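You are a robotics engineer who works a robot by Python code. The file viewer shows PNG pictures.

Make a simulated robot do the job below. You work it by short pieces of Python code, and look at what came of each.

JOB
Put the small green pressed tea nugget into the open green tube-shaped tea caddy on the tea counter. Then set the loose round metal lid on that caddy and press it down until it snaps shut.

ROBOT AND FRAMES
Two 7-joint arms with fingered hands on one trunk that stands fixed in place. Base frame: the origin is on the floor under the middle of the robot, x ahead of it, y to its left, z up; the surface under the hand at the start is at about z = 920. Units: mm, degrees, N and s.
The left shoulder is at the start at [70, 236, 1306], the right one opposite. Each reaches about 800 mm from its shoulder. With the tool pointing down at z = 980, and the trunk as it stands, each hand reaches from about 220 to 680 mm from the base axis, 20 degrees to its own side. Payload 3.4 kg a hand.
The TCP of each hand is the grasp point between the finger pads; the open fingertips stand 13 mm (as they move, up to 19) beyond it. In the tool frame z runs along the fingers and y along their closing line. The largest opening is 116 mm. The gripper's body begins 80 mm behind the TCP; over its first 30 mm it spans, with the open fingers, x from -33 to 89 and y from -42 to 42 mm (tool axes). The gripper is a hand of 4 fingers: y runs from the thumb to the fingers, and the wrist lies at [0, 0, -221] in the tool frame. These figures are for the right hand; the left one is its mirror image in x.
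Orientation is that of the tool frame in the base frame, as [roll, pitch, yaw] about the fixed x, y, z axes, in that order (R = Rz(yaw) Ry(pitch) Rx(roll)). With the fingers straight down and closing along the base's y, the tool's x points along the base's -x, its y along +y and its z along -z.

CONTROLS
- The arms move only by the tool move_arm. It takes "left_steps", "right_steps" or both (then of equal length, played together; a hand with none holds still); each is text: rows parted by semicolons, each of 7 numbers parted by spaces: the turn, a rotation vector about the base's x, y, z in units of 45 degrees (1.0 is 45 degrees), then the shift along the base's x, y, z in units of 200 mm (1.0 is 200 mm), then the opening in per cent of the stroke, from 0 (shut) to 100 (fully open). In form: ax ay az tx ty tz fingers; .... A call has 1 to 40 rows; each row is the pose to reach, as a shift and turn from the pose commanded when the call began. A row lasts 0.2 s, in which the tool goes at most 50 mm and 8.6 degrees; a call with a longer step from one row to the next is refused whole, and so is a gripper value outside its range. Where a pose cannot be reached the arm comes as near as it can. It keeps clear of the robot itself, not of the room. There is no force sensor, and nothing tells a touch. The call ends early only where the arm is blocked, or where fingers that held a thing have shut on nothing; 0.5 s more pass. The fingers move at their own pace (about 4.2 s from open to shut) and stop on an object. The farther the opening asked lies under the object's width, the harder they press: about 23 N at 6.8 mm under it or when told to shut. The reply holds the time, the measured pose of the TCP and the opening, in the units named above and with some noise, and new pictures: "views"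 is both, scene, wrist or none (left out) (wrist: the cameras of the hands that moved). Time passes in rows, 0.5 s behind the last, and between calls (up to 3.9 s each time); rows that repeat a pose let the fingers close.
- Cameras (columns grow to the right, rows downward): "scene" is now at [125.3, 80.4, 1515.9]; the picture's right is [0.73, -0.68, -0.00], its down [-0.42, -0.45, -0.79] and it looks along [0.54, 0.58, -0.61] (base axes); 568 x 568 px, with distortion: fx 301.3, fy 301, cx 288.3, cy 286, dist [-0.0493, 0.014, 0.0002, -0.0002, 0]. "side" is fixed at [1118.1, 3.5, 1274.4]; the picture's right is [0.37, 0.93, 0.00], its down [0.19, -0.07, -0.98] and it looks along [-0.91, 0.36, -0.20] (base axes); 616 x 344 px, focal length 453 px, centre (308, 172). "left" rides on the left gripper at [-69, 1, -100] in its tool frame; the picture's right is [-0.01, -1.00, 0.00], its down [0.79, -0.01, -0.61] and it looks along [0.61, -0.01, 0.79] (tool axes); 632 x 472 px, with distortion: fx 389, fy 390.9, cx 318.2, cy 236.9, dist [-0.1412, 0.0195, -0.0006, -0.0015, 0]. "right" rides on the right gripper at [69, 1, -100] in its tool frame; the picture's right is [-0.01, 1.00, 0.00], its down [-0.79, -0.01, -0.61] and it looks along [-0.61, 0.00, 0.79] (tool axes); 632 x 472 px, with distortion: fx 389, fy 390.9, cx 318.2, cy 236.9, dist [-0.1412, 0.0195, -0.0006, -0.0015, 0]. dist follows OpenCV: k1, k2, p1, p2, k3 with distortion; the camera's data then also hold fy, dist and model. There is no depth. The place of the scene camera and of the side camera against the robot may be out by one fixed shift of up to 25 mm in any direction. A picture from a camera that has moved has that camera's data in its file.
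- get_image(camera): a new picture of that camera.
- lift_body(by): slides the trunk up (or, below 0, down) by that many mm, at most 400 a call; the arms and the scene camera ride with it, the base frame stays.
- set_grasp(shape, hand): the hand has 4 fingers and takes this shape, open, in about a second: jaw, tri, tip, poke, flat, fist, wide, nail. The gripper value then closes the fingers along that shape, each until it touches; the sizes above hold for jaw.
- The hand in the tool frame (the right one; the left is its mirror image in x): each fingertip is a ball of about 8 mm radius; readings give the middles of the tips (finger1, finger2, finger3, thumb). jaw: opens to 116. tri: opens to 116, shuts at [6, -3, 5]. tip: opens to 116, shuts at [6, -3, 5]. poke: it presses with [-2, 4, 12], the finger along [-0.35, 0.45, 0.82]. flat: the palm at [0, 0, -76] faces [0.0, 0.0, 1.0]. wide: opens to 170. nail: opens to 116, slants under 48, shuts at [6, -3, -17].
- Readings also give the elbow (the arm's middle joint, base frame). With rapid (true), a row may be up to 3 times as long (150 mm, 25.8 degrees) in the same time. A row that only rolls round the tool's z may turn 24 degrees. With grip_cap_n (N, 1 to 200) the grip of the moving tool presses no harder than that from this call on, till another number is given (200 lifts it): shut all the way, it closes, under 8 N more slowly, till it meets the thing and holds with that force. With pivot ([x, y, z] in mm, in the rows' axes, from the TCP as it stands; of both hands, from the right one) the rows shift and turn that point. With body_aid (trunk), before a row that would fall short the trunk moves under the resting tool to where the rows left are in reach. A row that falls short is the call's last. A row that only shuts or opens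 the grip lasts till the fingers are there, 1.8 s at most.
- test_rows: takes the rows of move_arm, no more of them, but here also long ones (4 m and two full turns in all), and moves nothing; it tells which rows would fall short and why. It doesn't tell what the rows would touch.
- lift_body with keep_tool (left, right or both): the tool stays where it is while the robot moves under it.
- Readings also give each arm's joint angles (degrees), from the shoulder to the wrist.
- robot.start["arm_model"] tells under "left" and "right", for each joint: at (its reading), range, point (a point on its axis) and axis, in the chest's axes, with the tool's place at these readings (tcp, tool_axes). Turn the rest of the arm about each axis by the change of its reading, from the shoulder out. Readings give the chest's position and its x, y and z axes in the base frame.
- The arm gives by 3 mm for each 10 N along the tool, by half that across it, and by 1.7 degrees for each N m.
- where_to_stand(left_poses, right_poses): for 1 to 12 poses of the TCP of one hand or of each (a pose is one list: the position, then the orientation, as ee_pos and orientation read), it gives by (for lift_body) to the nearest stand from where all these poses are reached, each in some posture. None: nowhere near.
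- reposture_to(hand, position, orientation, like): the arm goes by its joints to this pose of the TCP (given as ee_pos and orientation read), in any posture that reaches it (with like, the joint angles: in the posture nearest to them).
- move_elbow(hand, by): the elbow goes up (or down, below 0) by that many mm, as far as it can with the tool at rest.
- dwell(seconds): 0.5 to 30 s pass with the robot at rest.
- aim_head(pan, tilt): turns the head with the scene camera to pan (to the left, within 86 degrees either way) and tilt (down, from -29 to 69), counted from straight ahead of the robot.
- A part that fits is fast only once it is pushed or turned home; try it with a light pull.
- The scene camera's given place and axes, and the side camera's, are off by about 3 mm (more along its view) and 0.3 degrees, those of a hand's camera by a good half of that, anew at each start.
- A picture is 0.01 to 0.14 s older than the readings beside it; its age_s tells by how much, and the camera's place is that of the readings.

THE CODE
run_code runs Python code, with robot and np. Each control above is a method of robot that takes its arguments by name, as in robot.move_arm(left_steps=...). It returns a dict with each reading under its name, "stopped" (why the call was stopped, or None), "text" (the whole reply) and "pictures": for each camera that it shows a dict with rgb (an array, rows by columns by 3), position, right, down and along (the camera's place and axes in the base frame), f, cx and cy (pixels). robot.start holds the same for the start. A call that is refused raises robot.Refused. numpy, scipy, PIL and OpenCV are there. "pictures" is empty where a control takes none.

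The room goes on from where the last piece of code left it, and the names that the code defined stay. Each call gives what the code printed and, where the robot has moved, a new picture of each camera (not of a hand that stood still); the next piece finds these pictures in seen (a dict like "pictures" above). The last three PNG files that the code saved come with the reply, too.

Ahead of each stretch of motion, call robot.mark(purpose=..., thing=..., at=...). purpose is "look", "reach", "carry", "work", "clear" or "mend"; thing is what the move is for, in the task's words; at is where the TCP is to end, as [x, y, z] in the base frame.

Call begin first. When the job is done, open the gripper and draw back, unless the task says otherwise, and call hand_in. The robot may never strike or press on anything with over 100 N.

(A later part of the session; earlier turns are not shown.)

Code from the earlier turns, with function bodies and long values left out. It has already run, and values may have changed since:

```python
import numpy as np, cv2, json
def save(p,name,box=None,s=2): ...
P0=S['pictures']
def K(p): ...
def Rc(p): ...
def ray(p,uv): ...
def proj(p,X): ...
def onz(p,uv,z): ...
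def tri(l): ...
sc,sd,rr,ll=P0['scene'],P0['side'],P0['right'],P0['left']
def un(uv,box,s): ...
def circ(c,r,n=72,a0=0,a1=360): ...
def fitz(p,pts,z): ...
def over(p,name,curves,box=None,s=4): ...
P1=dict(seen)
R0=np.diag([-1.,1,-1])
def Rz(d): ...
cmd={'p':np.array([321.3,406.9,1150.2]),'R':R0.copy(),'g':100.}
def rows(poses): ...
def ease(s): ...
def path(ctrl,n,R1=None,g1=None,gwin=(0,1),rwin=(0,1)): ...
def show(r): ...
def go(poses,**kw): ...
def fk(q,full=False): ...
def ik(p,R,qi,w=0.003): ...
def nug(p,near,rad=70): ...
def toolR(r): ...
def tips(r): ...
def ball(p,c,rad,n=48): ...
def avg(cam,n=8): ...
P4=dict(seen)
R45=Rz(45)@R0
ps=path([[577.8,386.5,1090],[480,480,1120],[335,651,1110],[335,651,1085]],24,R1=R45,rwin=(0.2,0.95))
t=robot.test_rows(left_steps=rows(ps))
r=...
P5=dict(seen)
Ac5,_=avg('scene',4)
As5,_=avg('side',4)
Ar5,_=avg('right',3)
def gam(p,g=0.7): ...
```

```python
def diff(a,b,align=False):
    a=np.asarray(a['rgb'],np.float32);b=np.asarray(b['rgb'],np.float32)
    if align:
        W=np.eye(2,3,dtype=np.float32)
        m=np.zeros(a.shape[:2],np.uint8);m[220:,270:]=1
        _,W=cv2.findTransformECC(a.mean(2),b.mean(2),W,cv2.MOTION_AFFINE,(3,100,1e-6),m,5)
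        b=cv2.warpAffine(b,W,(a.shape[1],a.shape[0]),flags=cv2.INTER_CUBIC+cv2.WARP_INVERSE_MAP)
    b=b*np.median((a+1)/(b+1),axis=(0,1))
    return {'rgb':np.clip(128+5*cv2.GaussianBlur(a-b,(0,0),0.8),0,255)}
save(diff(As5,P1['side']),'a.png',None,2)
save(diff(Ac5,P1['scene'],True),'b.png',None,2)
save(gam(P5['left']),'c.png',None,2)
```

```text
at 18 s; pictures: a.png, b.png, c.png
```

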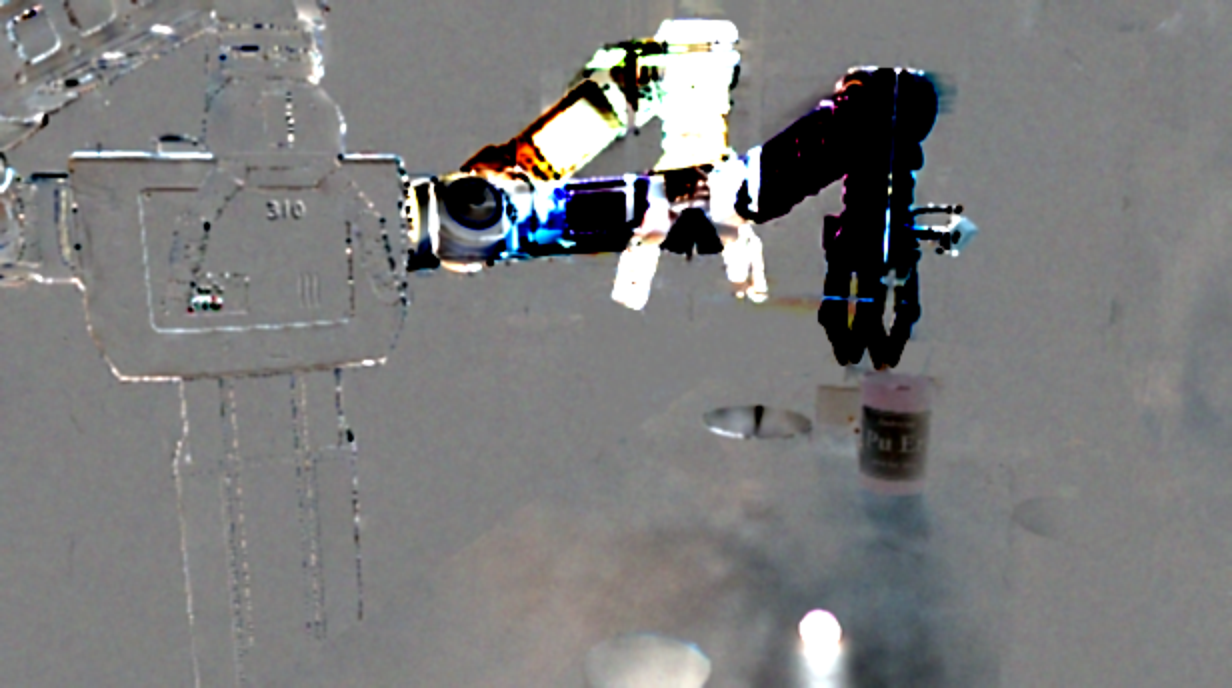

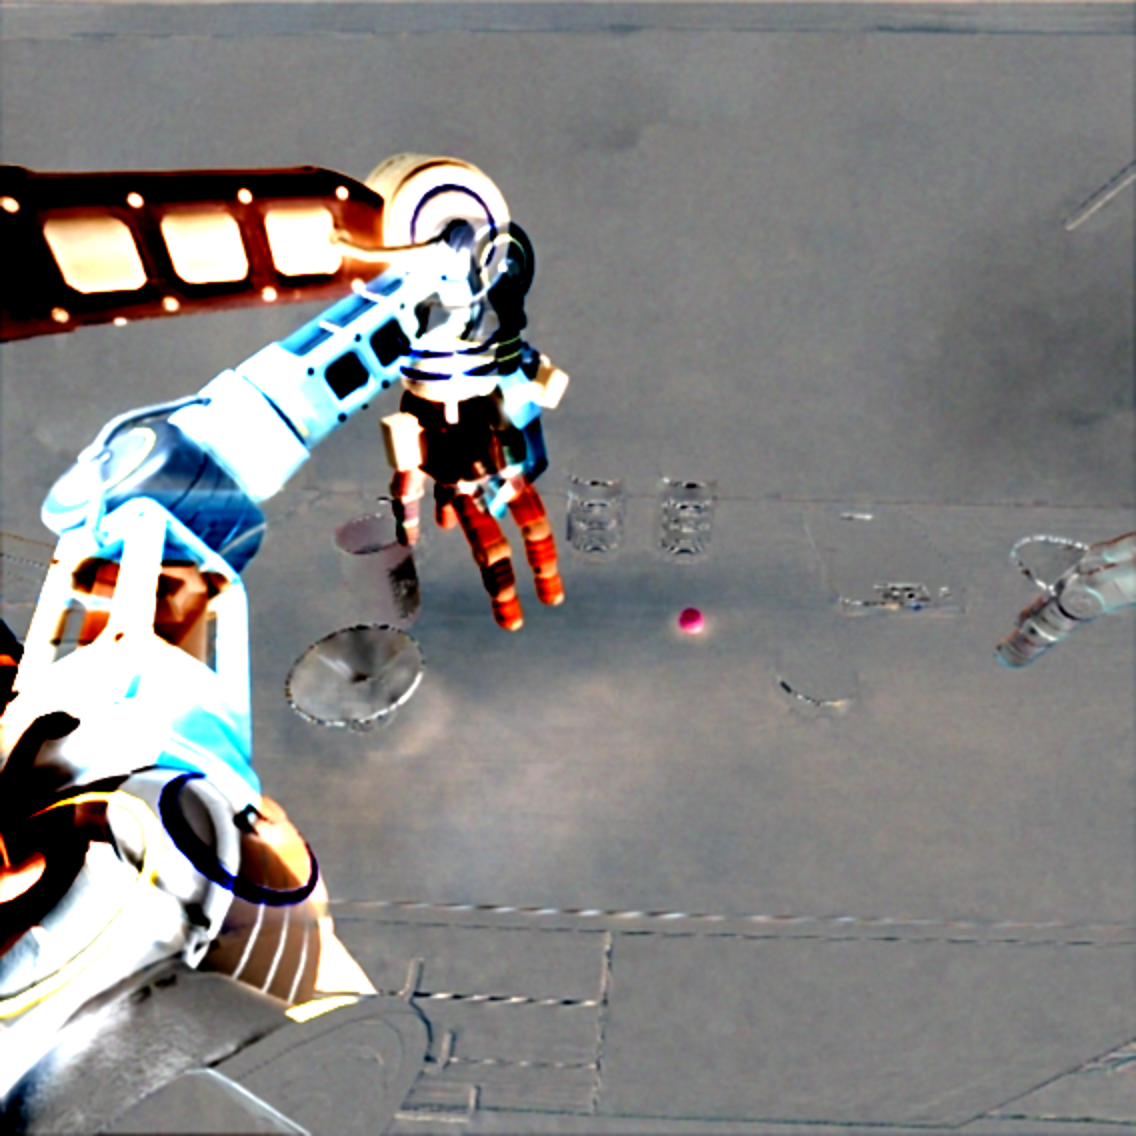

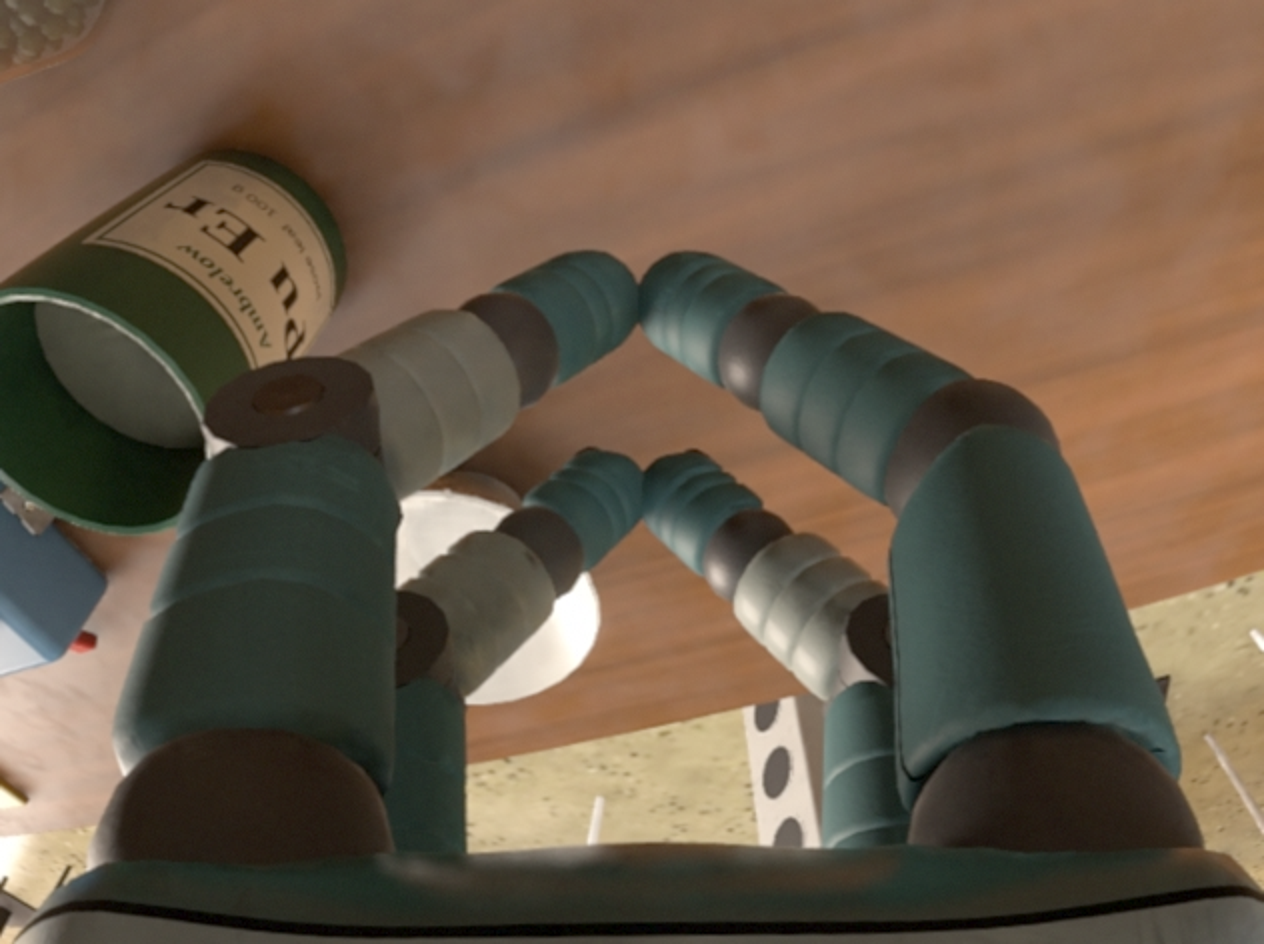

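```python
robot.mark(purpose="mend",thing="small green pressed tea nugget",at=[438,535,1102])
h=robot.aim_head(pan=10,tilt=69)
Ah,_=avg('scene',4)
save(gam(Ah),'a.png',None,3)
```

```text
at 20 s; pictures: scene, side, a.png
```

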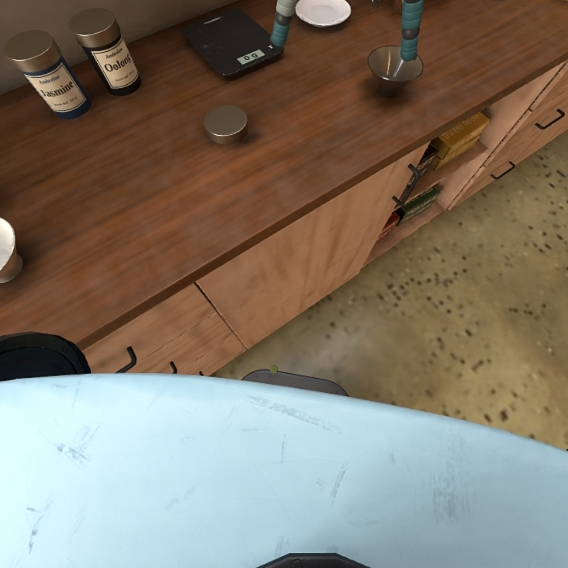

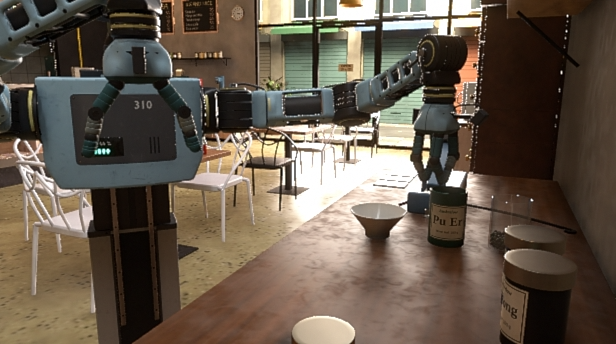

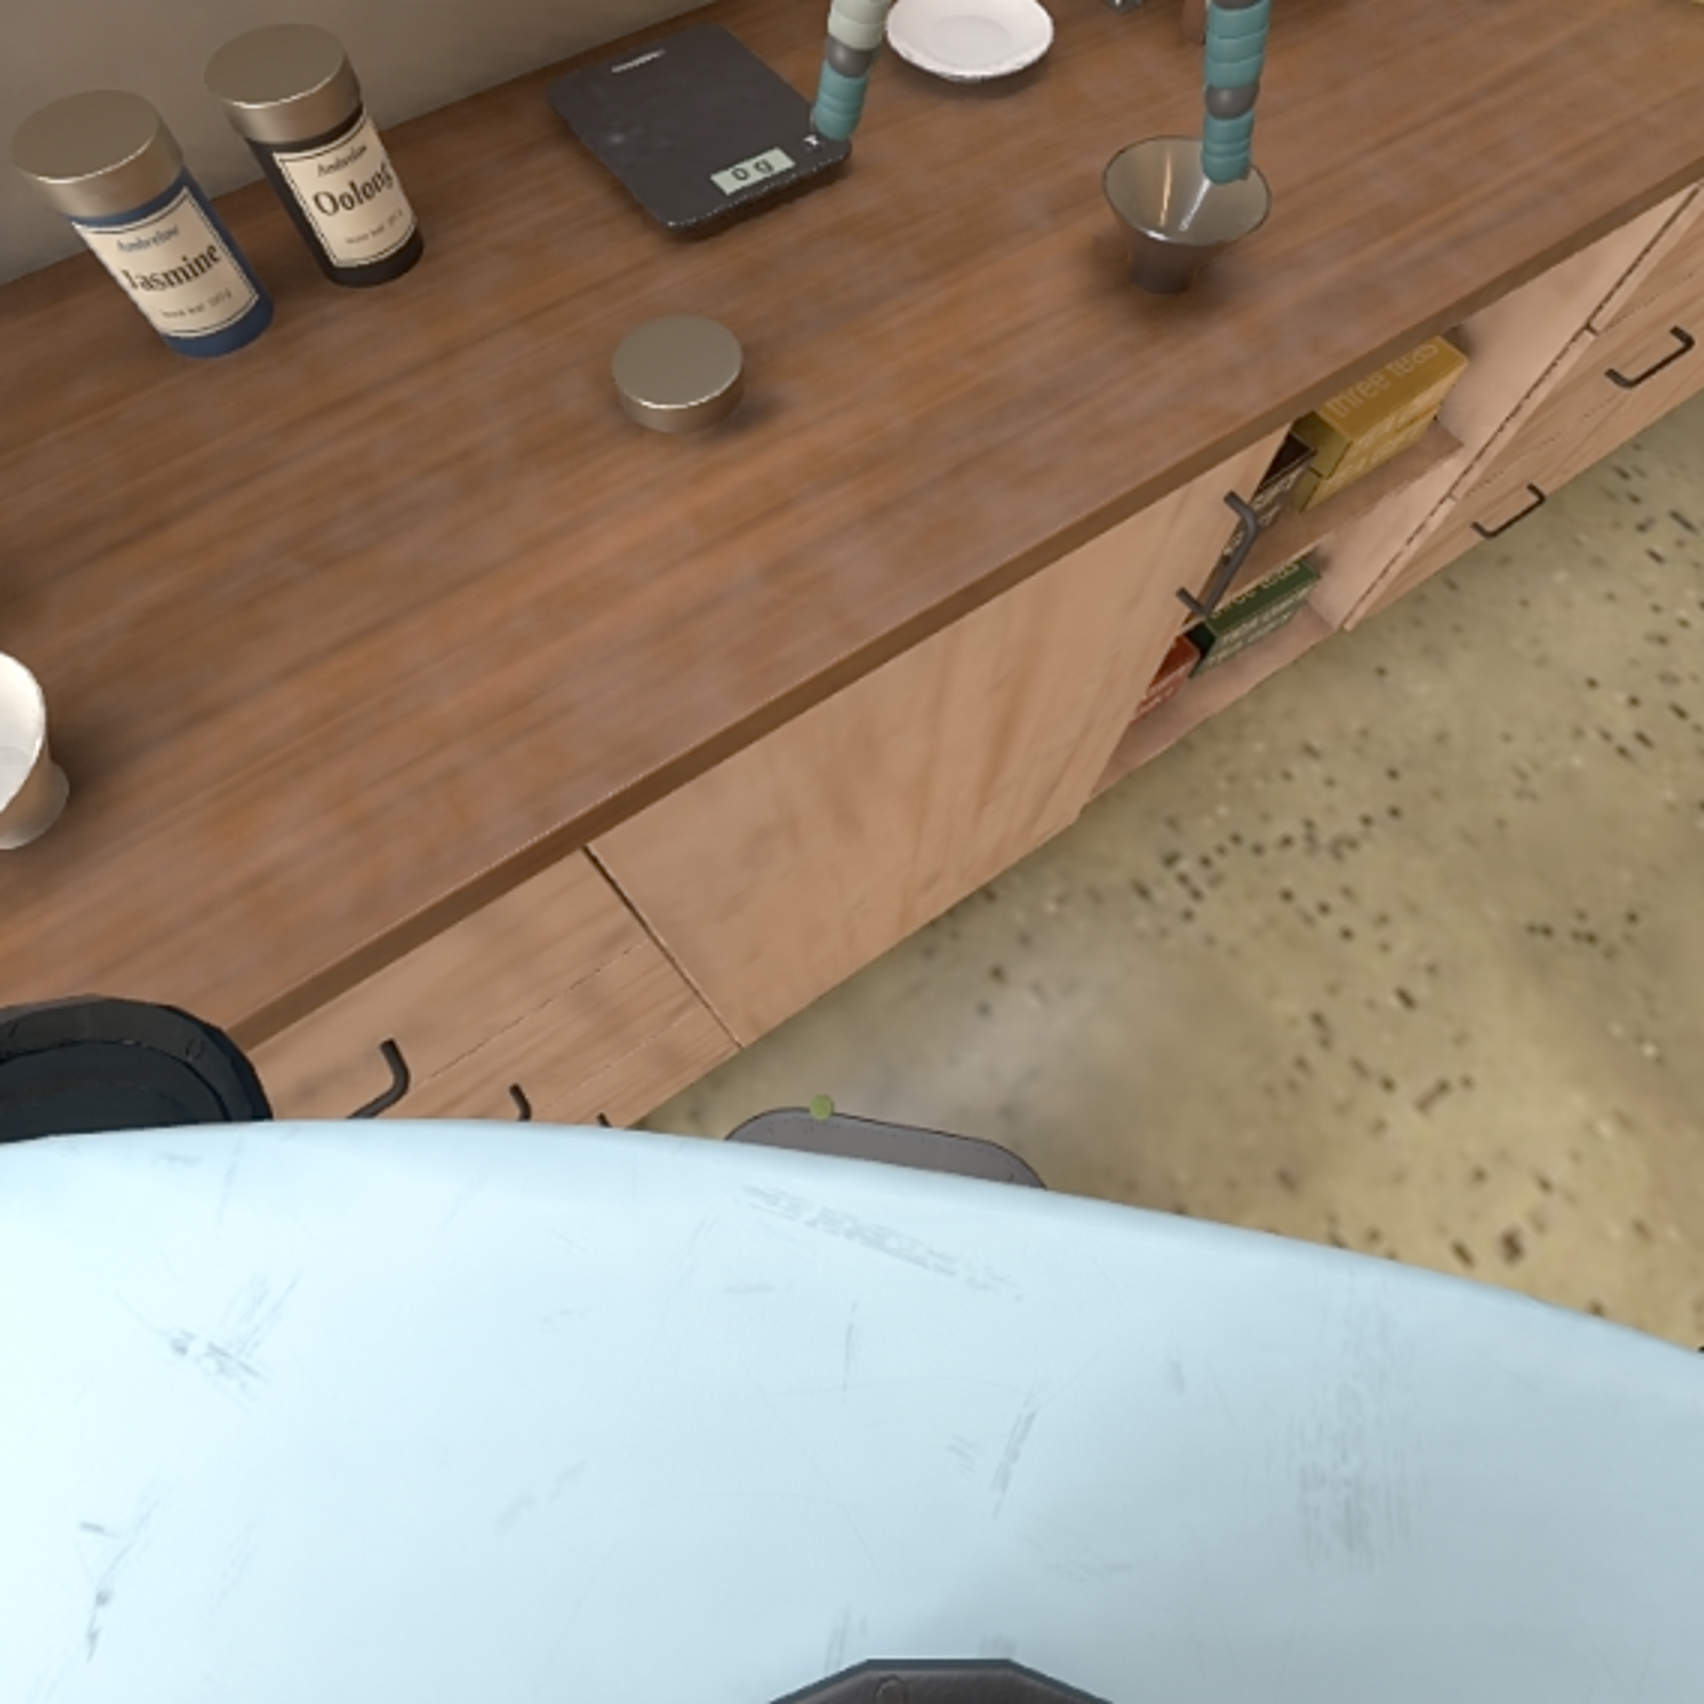

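```python
print(h['text'])
print({k:v for k,v in Ah.items() if k!='rgb'})
save(gam(Ah),'a.png',(230,340,360,410),12)
save(gam(Ah),'b.png',(260,355,290,385),30)
save(gam(P0['left'],0.5),'c.png',(360,20,560,220),6)
for z in (12,50,100,150,200,250,300,350,400):
    X=onz(Ah,(273.6,368.8),z);print(z,X,'px dia',27.5*301.3/np.dot(X-Ah['position'],Ah['along']), onz(Ah,(242,379),z),onz(Ah,(348,395),z),onz(Ah,(305,374),z))
print('counter edge',onz(Ah,(100,329),915),onz(Ah,(500,93),915))
```

```text
time_s: 19.6
left_ee_pos: [438.4, 535.0, 1101.6]
left_orientation: [-179.9, -0.1, -155.2]
left_opening: 0.1
left_shape: tri
left_fingertips: [[-19.2, 6.6, 4.5], [18.7, 5.9, 4.1], [19.5, -7.2, 3.8], [-19.3, -6.6, 3.6]]
left_joint angles: [93.7, 78.7, -72.7, 78.1, -93.6, 110.4, -66.3]
left_elbow: [154.3, 500.6, 1218.2]
right_ee_pos: [480.1, 24.4, 1189.9]
right_orientation: [-179.8, -0.2, -180.0]
right_opening: 115.9
right_shape: jaw
right_fingertips: [[19.4, 65.5, 6.0], [-19.1, 66.3, 5.0], [-18.8, -65.5, 5.0], [18.7, -65.5, 4.8]]
right_joint angles: [105.4, 1.1, -71.0, 61.7, -84.9, 114.0, 154.2]
right_elbow: [329.7, -213.3, 1286.1]
trunk travel left (down, up): [-713.0, 227.0]
chest position: [2.9, 3.5, 1205.6]
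chest axes: [[1.0, 0.0, -0.0028], [0.0, 1.0, -0.0019], [0.0028, 0.0019, 1.0]]
head pan, tilt: [10.0, 68.8]
{'position': array([ 117.7,   14. , 1368.5]), 'right': array([ 0.2, -1. ,  0. ]), 'down': array([-0.9, -0.2, -0.4]), 'along': array([ 0.4,  0.1, -0.9]), 'f': 301.3, 'cx': 288.3, 'cy': 286.0, 'fy': 301.0, 'dist': array([-0.,  0.,  0., -0.,  0.]), 'model': 'radial', 'age_s': 0.037, 'std': array([0., 0., 0.])}
12 [238.2  98.7  12. ] px dia 6.306495044505354 [171.6 225.2  12. ] [ 185.7 -234.6   12. ] [240.3 -40.1  12. ]
50 [234.8  96.3  50. ] px dia 6.488252201646957 [170.1 219.3  50. ] [ 183.8 -227.6   50. ] [236.8 -38.6  50. ]
100 [230.3  93.2 100. ] px dia 6.743997262807657 [168.1 211.5 100. ] [ 181.2 -218.4  100. ] [232.3 -36.6 100. ]
150 [225.9  90.1 150. ] px dia 7.020730839451385 [166.1 203.8 150. ] [ 178.7 -209.3  150. ] [227.8 -34.6 150. ]
200 [221.5  87.  200. ] px dia 7.321147221113832 [164.1 196.  200. ] [ 176.2 -200.1  200. ] [223.3 -32.6 200. ]
250 [217.   83.8 250. ] px dia 7.648422465687539 [162.1 188.2 250. ] [ 173.7 -191.   250. ] [218.8 -30.6 250. ]
300 [212.6  80.7 300. ] px dia 8.0063271201418 [160.1 180.4 300. ] [ 171.2 -181.8  300. ] [214.2 -28.6 300. ]
350 [208.1  77.6 350. ] px dia 8.399372143221907 [158.1 172.6 350. ] [ 168.7 -172.6  350. ] [209.7 -26.6 350. ]
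400 [203.7  74.5 400. ] px dia 8.83300002877802 [156.2 164.8 400. ] [ 166.2 -163.5  400. ] [205.2 -24.6 400. ]
counter edge [168.  319.4 915. ] [ 831.7 -344.1  915. ]
at 20 s; pictures: a.png, b.png, c.png
```

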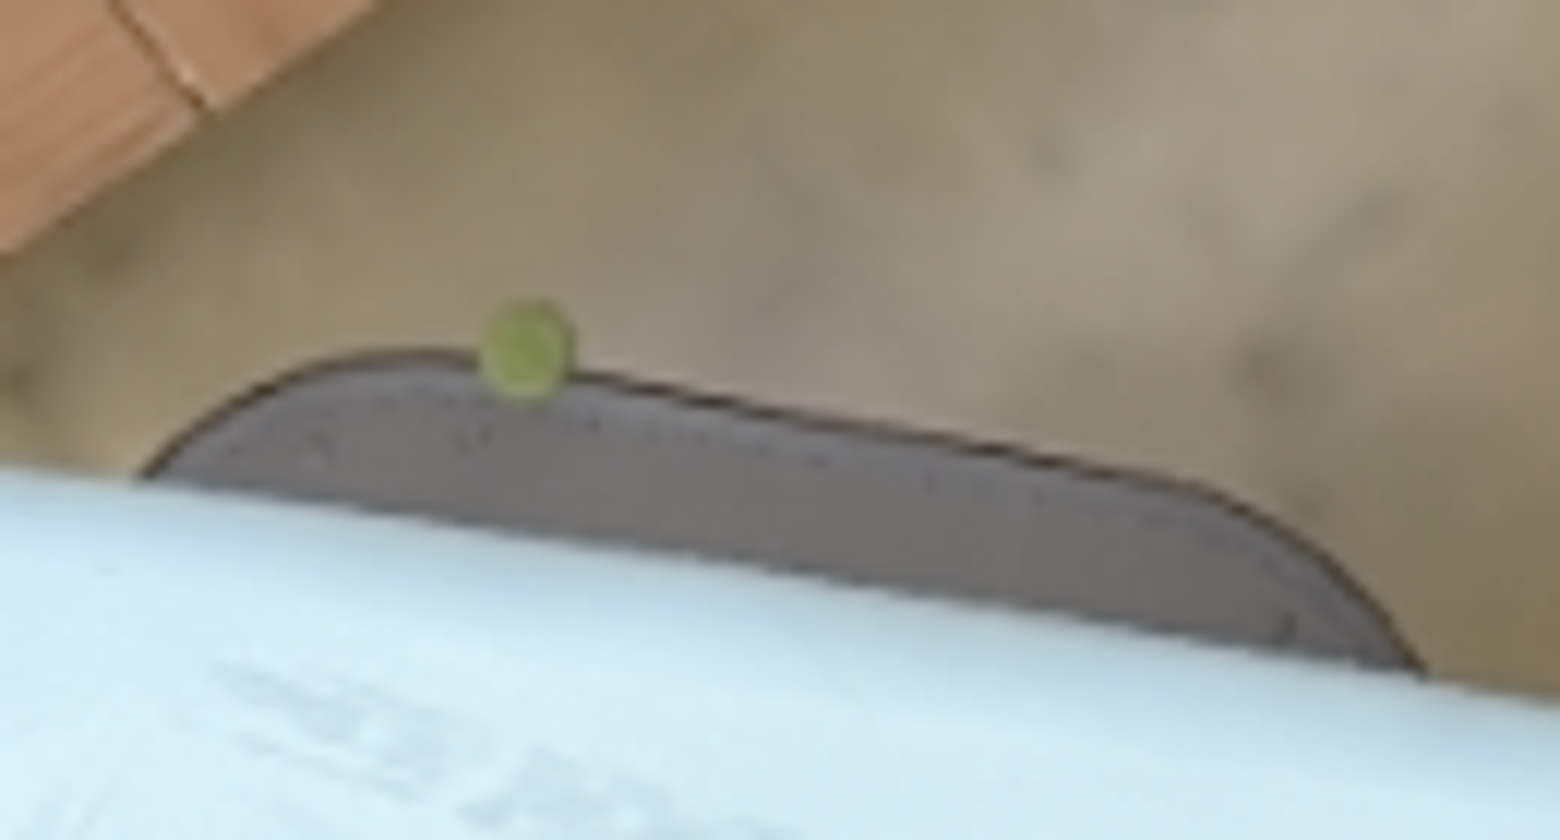

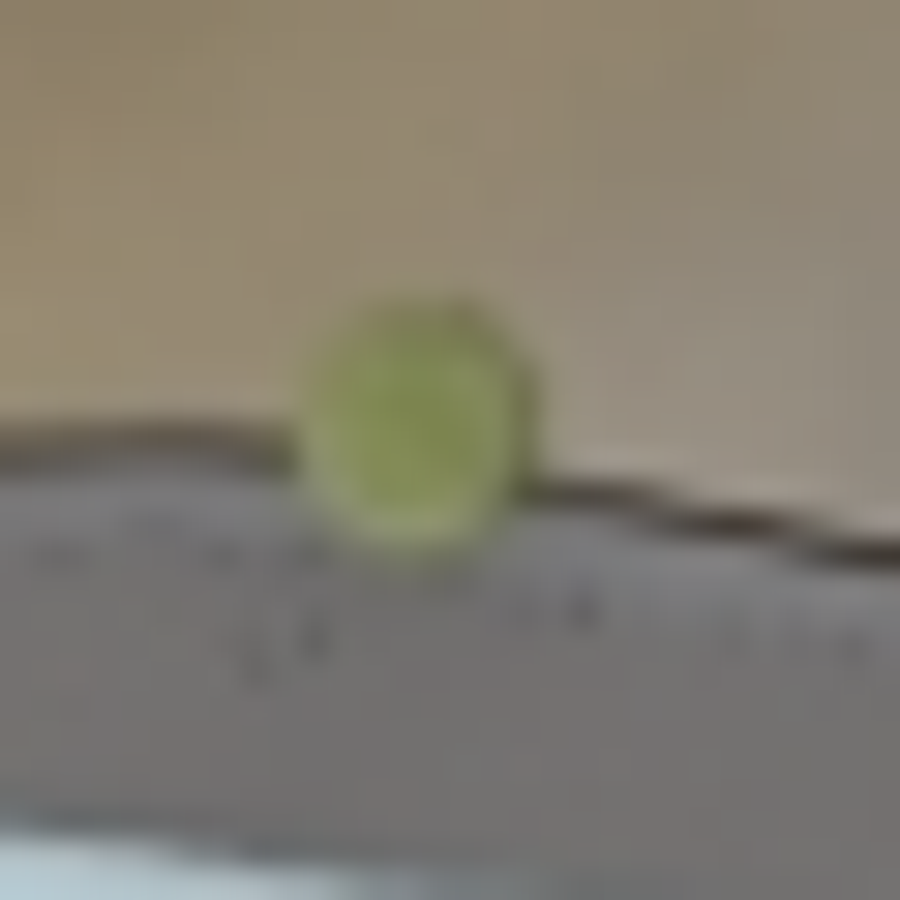

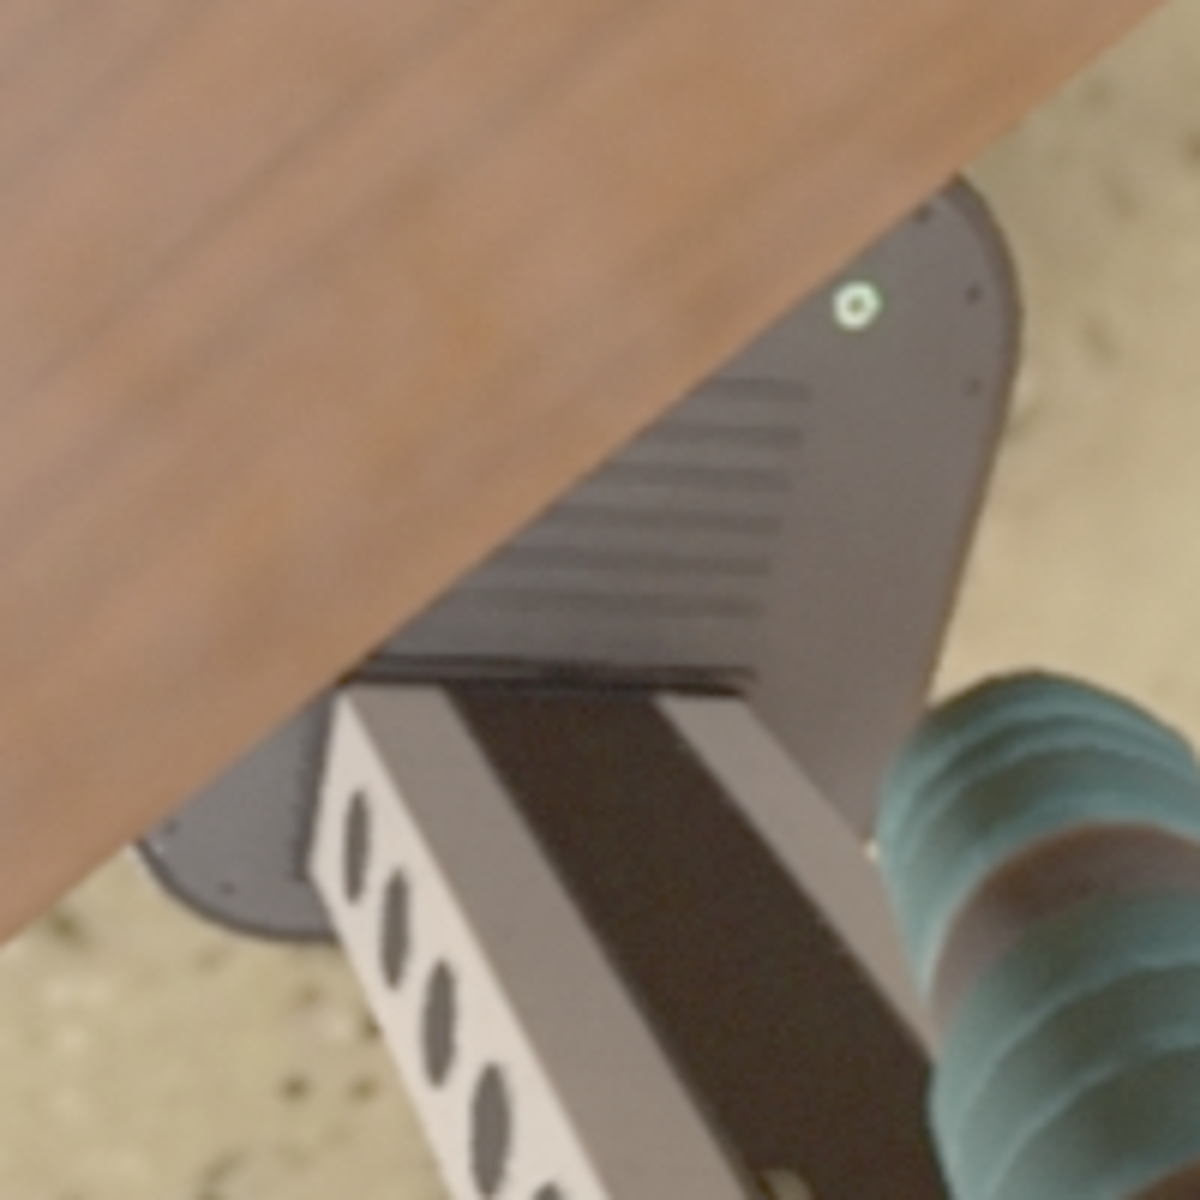

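```python
for z in (150,200,250,280,300,350):
    print(z,'Ldots',[onz(ll,un(u,(360,20),6),z)[:2] for u in [(922,213),(975,293),(973,386),(168,827),(228,888),(1020,320),(940,660),(320,940)]])
    print('    Hdots',[onz(Ah,un(u,(230,340),12),z)[:2]+[5,6] for u in [(320,450),(480,435),(1290,630),(1140,520),(900,435)]])
for z in (200,250,300):
  for hand in ('left','right'):
    for o in ([180,0,180],[180,0,-90],[180,0,90],[180,0,0]):
        try: print(z,hand,o,robot.where_to_stand(**{hand+'_poses':[[222,90,z]+o]})['text'])
        except Exception as e: print(e)
```

```text
150 Ldots [array([ 169.7, -185.4]), array([ 132.2, -224.9]), array([  84.4, -237. ]), array([-185.1,  166.8]), array([-222.7,  127.7]), array([ 120.6, -253.8]), array([ -68.1, -261.2]), array([-255.1,   68.9])]
    Hdots [array([188.2, 156.8]), array([202. , 106.6]), array([ 187.4, -160.5]), array([ 212.8, -108.5]), array([225.8, -27.9])]
200 Ldots [array([ 178.9, -160.7]), array([ 143. , -198.5]), array([  97.2, -210.1]), array([-161.2,  176.9]), array([-197.1,  139.4]), array([ 131.8, -226.2]), array([ -49. , -233.3]), array([-228.2,   83.1])]
    Hdots [array([185.5, 151.2]), array([198.7, 103. ]), array([ 184.7, -153.1]), array([ 209.1, -103.2]), array([221.6, -25.9])]
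250 Ldots [array([ 188. , -135.9]), array([ 153.7, -172.1]), array([ 109.9, -183.2]), array([-137.2,  187. ]), array([-171.6,  151.2]), array([ 143. , -198.6]), array([ -29.9, -205.4]), array([-201.4,   97.2])]
    Hdots [array([182.8, 145.6]), array([195.5,  99.5]), array([ 182.1, -145.6]), array([205.4, -97.9]), array([217.3, -24. ])]
280 Ldots [array([ 193.6, -121.1]), array([ 160.2, -156.2]), array([ 117.5, -167. ]), array([-122.8,  193.1]), array([-156.3,  158.2]), array([ 149.7, -182. ]), array([ -18.5, -188.7]), array([-185.2,  105.7])]
    Hdots [array([181.2, 142.2]), array([193.5,  97.4]), array([ 180.5, -141.2]), array([203.2, -94.8]), array([214.8, -22.8])]
300 Ldots [array([ 197.2, -111.2]), array([ 164.5, -145.7]), array([ 122.6, -156.3]), array([-113.3,  197.1]), array([-146.1,  162.9]), array([ 154.2, -171. ]), array([ -10.8, -177.5]), array([-174.5,  111.4])]
    Hdots [array([180.1, 140. ]), array([192.2,  95.9]), array([ 179.4, -138.2]), array([201.7, -92.7]), array([213.1, -22. ])]
350 Ldots [array([206.4, -86.4]), array([ 175.2, -119.3]), array([ 135.4, -129.4]), array([-89.3, 207.2]), array([-120.6,  174.6]), array([ 165.5, -143.4]), array([   8.2, -149.6]), array([-147.6,  125.6])]
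    Hdots [array([177.4, 134.4]), array([189. ,  92.4]), array([ 176.8, -130.8]), array([198. , -87.4]), array([208.9, -20. ])]
200 left [180, 0, 180] by: None
200 left [180, 0, -90] by: None
200 left [180, 0, 90] by: None
200 left [180, 0, 0] by: None
200 right [180, 0, 180] by: None
200 right [180, 0, -90] by: None
200 right [180, 0, 90] by: None
200 right [180, 0, 0] by: None
250 left [180, 0, 180] by: None
250 left [180, 0, -90] by: None
250 left [180, 0, 90] by: None
250 left [180, 0, 0] by: None
250 right [180, 0, 180] by: None
250 right [180, 0, -90] by: None
250 right [180, 0, 90] by: None
250 right [180, 0, 0] by: None
300 left [180, 0, 180] by: -300.0
300 left [180, 0, -90] by: -300.0
300 left [180, 0, 90] by: -300.0
300 left [180, 0, 0] by: -300.0
300 right [180, 0, 180] by: -400.0
300 right [180, 0, -90] by: -400.0
300 right [180, 0, 90] by: -400.0
300 right [180, 0, 0] by: -400.0
at 20 s; pictures: scene, side
```

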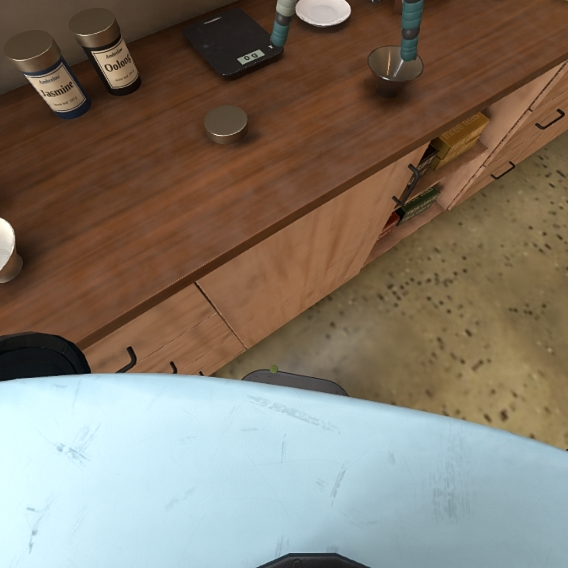

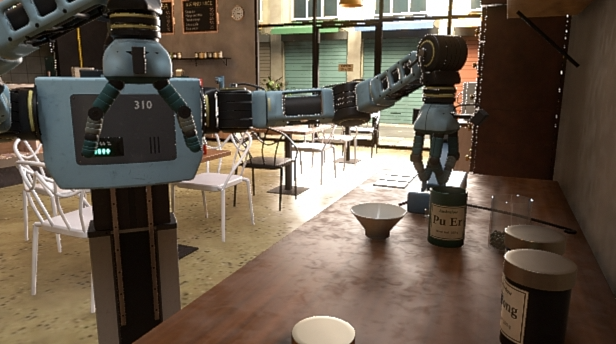

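```python
import time
def ws(p,o,hand='right'):
    return robot.where_to_stand(**{hand+'_poses':[list(map(float,p))+list(map(float,o))]})['by']
def bis(f,lo,hi,tol=1.5):
    while abs(hi-lo)>tol:
        m=(lo+hi)/2
        if f(m) is None: lo=m
        else: hi=m
    return round(hi,1)
t0=time.time()
for hand in ('right','left'):
    print(hand,'zmin at nugget',bis(lambda z:ws([220,89,z],[180,0,180],hand),240,300),time.time()-t0)
print('zmin mid',bis(lambda z:ws([180,0,z],[180,0,180],'left'),200,400),time.time()-t0)
print('xmin',bis(lambda x:ws([x,89,220],[180,0,180],'left'),200,400),time.time()-t0)
```

```text
right zmin at nugget 261.6 1.1464455127716064
left zmin at nugget 261.6 2.3433432579040527
zmin mid 261.7 3.887800455093384
xmin 290.6 5.453519821166992
at 20 s; pictures: scene, side
```

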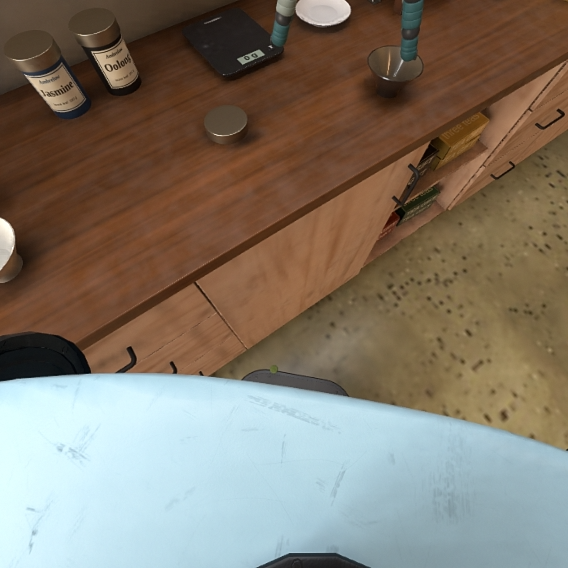

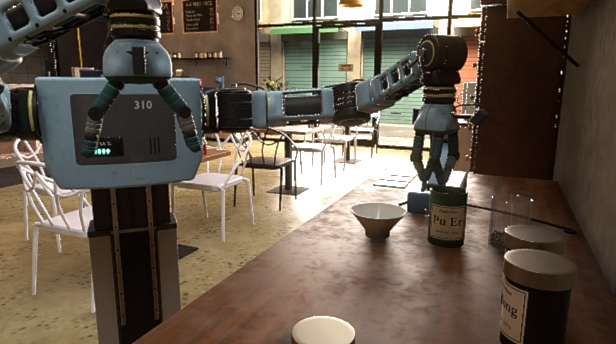

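```python
for hand in ('left','right'):
    print(hand,'xmin y=0',bis(lambda x:ws([x,0,220],[180,0,180],hand),200,400,.6),'y=150',bis(lambda x:ws([x,150,220],[180,0,180],hand),200,400,.6),
      'yaw0',bis(lambda x:ws([x,0,220],[180,0,0],hand),200,400,.6),'yaw90',bis(lambda x:ws([x,0,220],[180,0,90],hand),200,400,.6))
    print('  xmin by z',[(z,bis(lambda x:ws([x,0,z],[180,0,180],hand),150,400,.6)) for z in (260,257,254,250,245,240,230,200,150)])
    print('  zmin by pitch',[(a,bis(lambda z:ws([150,0,z],[180,a,180],hand),200,400,.6)) for a in (-10,0,10,20,40)])
    print('  zmin by roll',[(a,bis(lambda z:ws([150,0,z],[180+a,0,180],hand),200,400,.6)) for a in (-40,-20,20,40)])
print('ymin',bis(lambda y:ws([0,y,220],[180,0,90],'left'),150,400,.6))
save(gam(P1['scene']),'a.png',(0,220,200,400),6)
save(gam(P1['side']),'b.png',(380,120,500,240),9)
save(gam(P0['scene']),'c.png',(160,460,400,568),6)
```

```text
left xmin y=0 296.1 y=150 269.1 yaw0 296.1 yaw90 307.8
  xmin by z [(260, 291.6), (257, 292.6), (254, 294.0), (250, 295.5), (245, 295.5), (240, 295.5), (230, 296.5), (200, 296.5), (150, 300.4)]
  zmin by pitch [(-10, 264.8), (0, 261.7), (10, 265.2), (20, 268.8), (40, 273.4)]
  zmin by roll [(-40, 400), (-20, 263.3), (20, 263.3), (40, 263.3)]
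right xmin y=0 289.1 y=150 280.9 yaw0 289.1 yaw90 340.6
  xmin by z [(260, 278.9), (257, 283.3), (254, 285.3), (250, 286.2), (245, 286.7), (240, 286.7), (230, 288.7), (200, 291.1), (150, 298.9)]
  zmin by pitch [(-10, 264.8), (0, 261.7), (10, 264.8), (20, 267.6), (40, 272.7)]
  zmin by roll [(-40, 303.9), (-20, 284.0), (20, 284.0), (40, 303.9)]
ymin 295.5
at 20 s; pictures: scene, side, a.png, b.png, c.png
```

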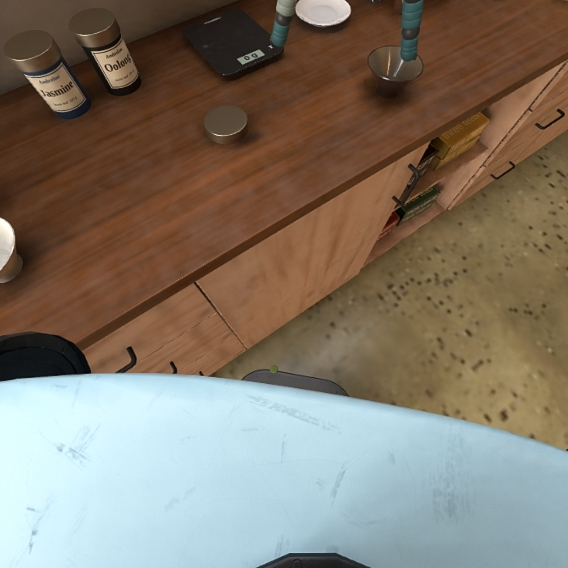

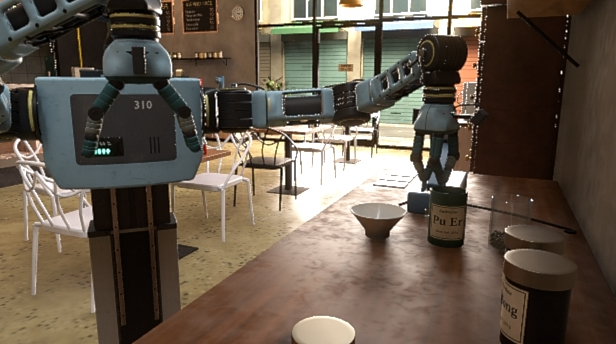

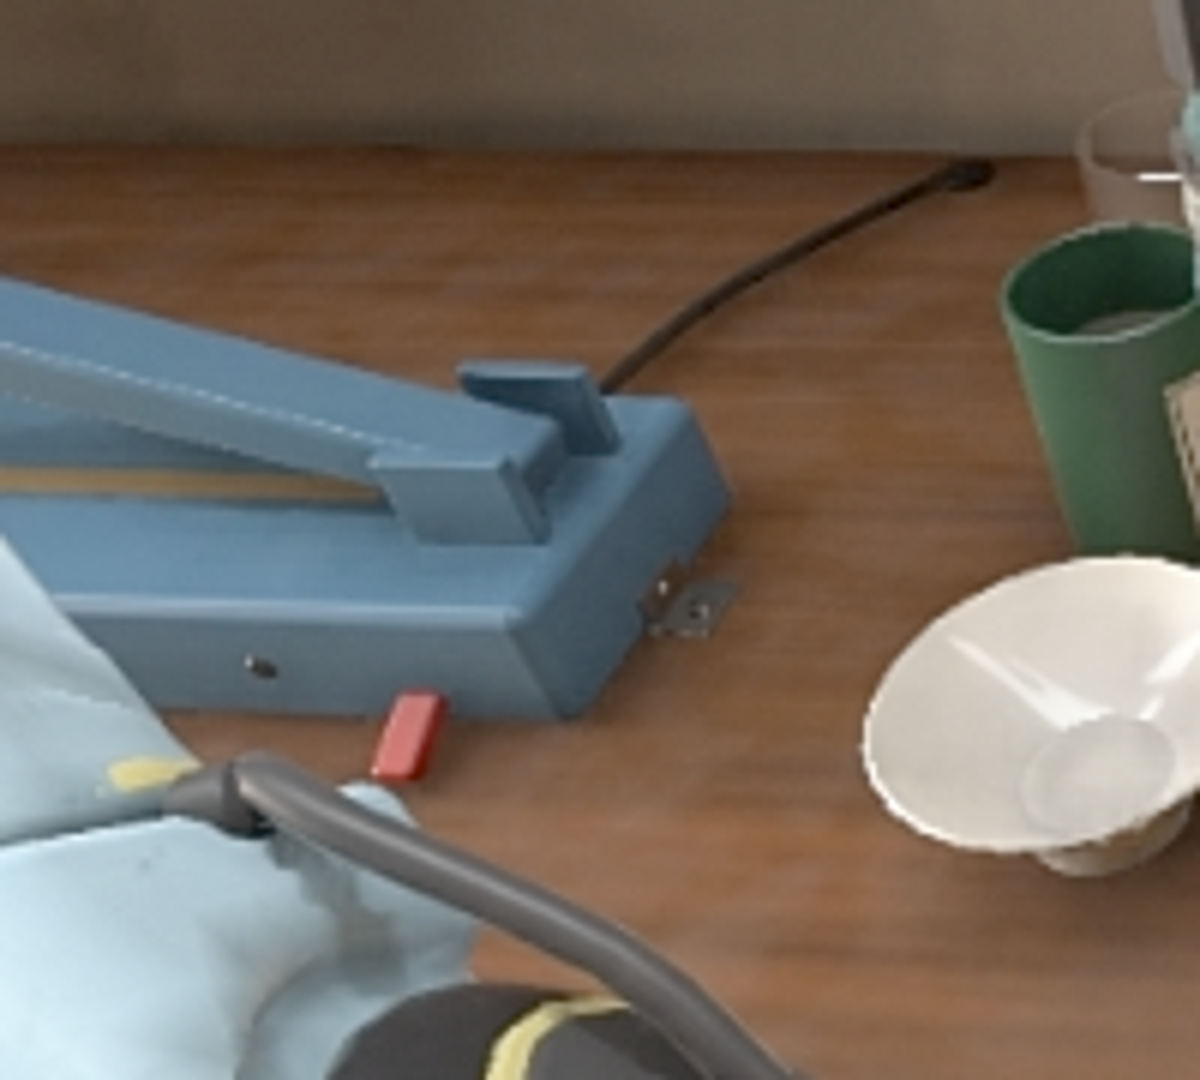

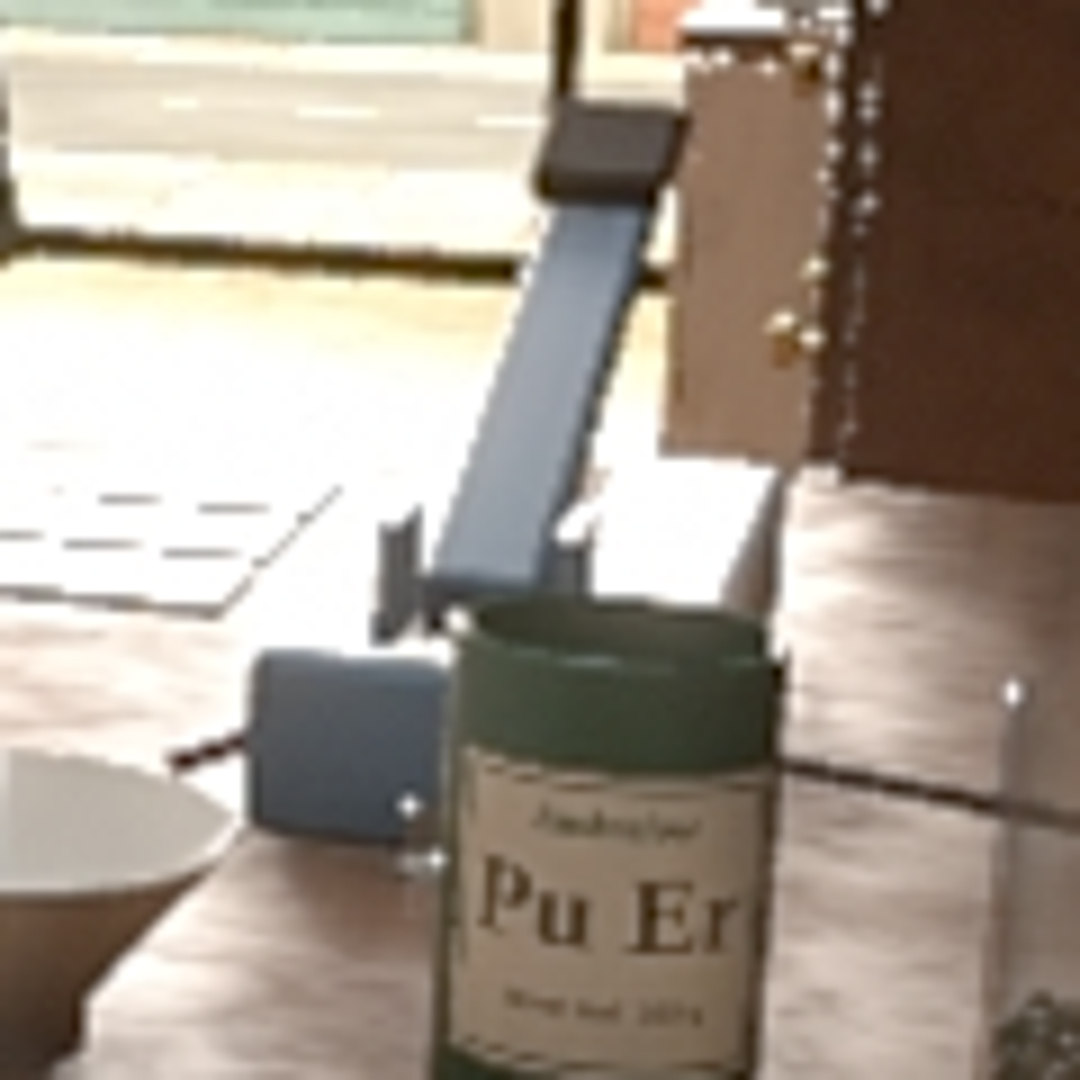

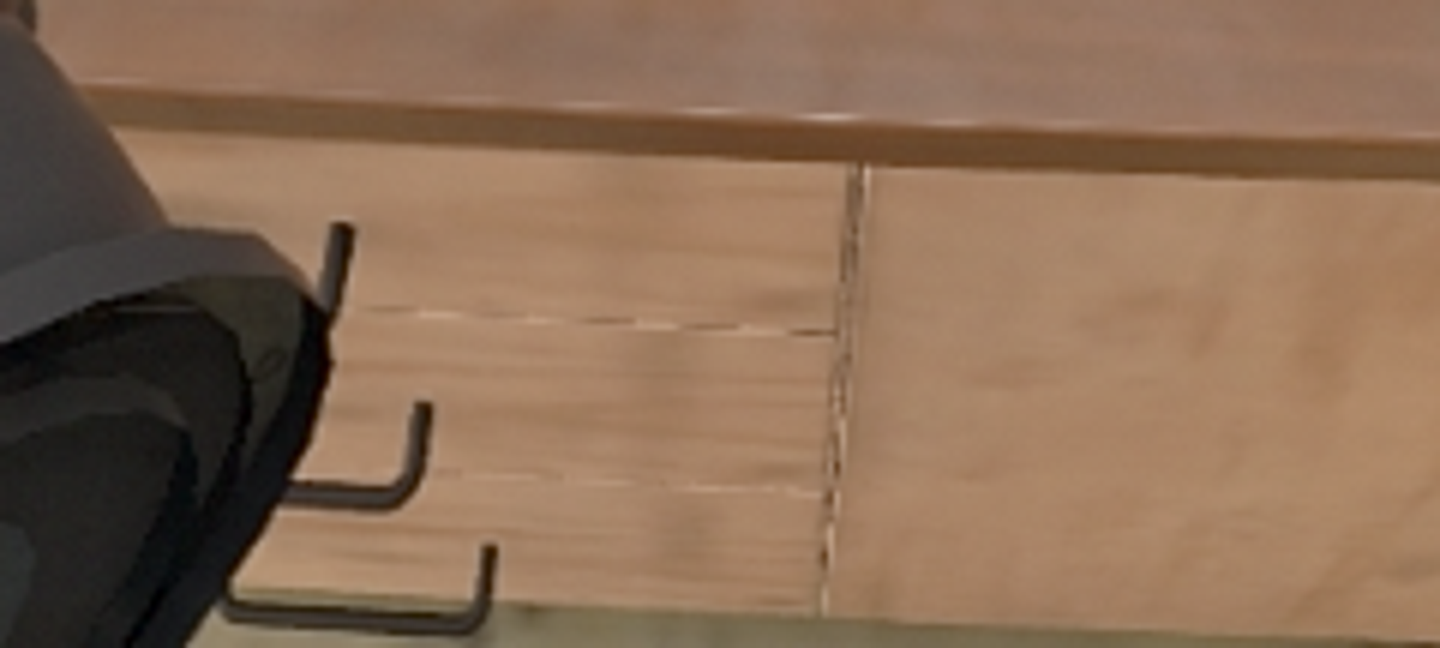

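```python
nv=np.array([.7071,.7071,0]);sv=np.array([-.7071,.7071,0]);SH=np.array([5,6,4.])
def ns(X): return np.array([X@nv,X@sv,X[2]])
for a,b in [((342,228),(390,1043)),((423,405),(515,1087)),((490,548),(603,1116))]:
    X,e=tri([(sc,un(a,(160,460),6)),(Ah,un(b,(0,0),3))]);print('handle root',ns(X+SH),e)
X,e=tri([(sc,un((342,228),(160,460),6)),(Ac5,un((626,843),(0,200),3)),(Ah,un((390,1043),(0,0),3))]);print(ns(X+SH))
print('bar',ns(onz(Ah,un((400,1090),(0,0),3),X[2])+SH),ns(onz(Ac5,un((600,895),(0,200),3),X[2])+SH))
for nm,u,z in [('sealer fr',(575,715),915),('sealer br',(732,497),915),('red',(395,778),935)]:
    print(nm,ns(onz(P1['scene'],un(u,(0,220),6),z)+SH))
o,v=ray(sd,(449,131));t=(610-o@nv)/(v@nv);print('lever top',ns(o+t*v))
print('bowl',ns(np.array([248,536,977.])),'caddy',ns(np.array([338,654,1040.])))
print('column',[onz(ll,un(u,(360,20),6),250) for u in [(340,680),(745,690),(310,870)]])
print('chest front',onz(Ah,(300,387),1255)+SH)
for u in [(36,78),(202,78),(192,186),(58,190),(170,260),(92,260)]:
    o,v=ray(sd,u);xx=120 if u[1]<200 else -10;print(u,o+v*(xx-o[0])/v[0]+SH)
print('edge from hand cam',[ns(onz(P5['left'],u,919.5)) for u in [(240,381),(380,352),(600,294)]])
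# how well does a least-change IK predict the arm?
chest=np.array([3,2.5,1206.])
q=np.array([79.6,47.9,-81.1,60.3,-96.7,87.5,-78.1]);print(fk(q)[0]-[577.9,385.9,933.7],fk(np.array(h['left_joint angles']))[0]-h['left_ee_pos'])
for p,R,g in ps[:15]: q,e=ik(p-[3,2,0],R,q)
print(q,h['left_joint angles'],ps[14][0])
```

```text
handle root [370.2 135.2 757.8] [array([ 0.2, -0. ,  0. ]), array([-0.2,  0. , -0. ])]
handle root [370.9 136.1 516.8] [array([ 0.5, -0.1,  0. ]), array([-0.5,  0.1, -0. ])]
handle root [376.3 139.1 194.2] [array([ 0.3, -0. ,  0. ]), array([-0.3,  0. , -0. ])]
[370.5 135.6 757.2]
bar [337.3 143.3 757.2] [340.  145.4 757.2]
sealer fr [585.4 418.8 919. ]
sealer br [709.7 418.  919. ]
red [536.5 449.  939. ]
lever top [ 610.   942.6 1087.3]
bowl [554.4 203.6 977. ] caddy [ 701.4  223.4 1040. ]
column [array([-54.3, 108.6, 250. ]), array([ -51.4, -103.9,  250. ]), array([-160.1,  108.8,  250. ])]
chest front [ 128.2   16.5 1259. ]
(36, 78) [ 125.  -145.5 1280.3]
(202, 78) [ 125.   162.7 1280.6]
(192, 186) [ 125.   130.1 1047.3]
(58, 190) [ 125.  -130.2 1061.9]
(170, 260) [ -5.   82.1 830.8]
(92, 260) [ -5.  -94.3 857.9]
edge from hand cam [array([358.9, 294.3, 919.5]), array([359. , 105.7, 919.5]), array([ 361.5, -159.7,  919.5])]
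[-3.3 -0.3  2. ] [-3.6 -1.8  1.8]
[ 95.   80.7 -74.2  78.4 -93.5 110.4 -65.8] [93.7, 78.7, -72.7, 78.1, -93.6, 110.4, -66.3] [ 427.1  546.2 1102.8]
at 20 s; pictures: none, as the robot has not moved
```

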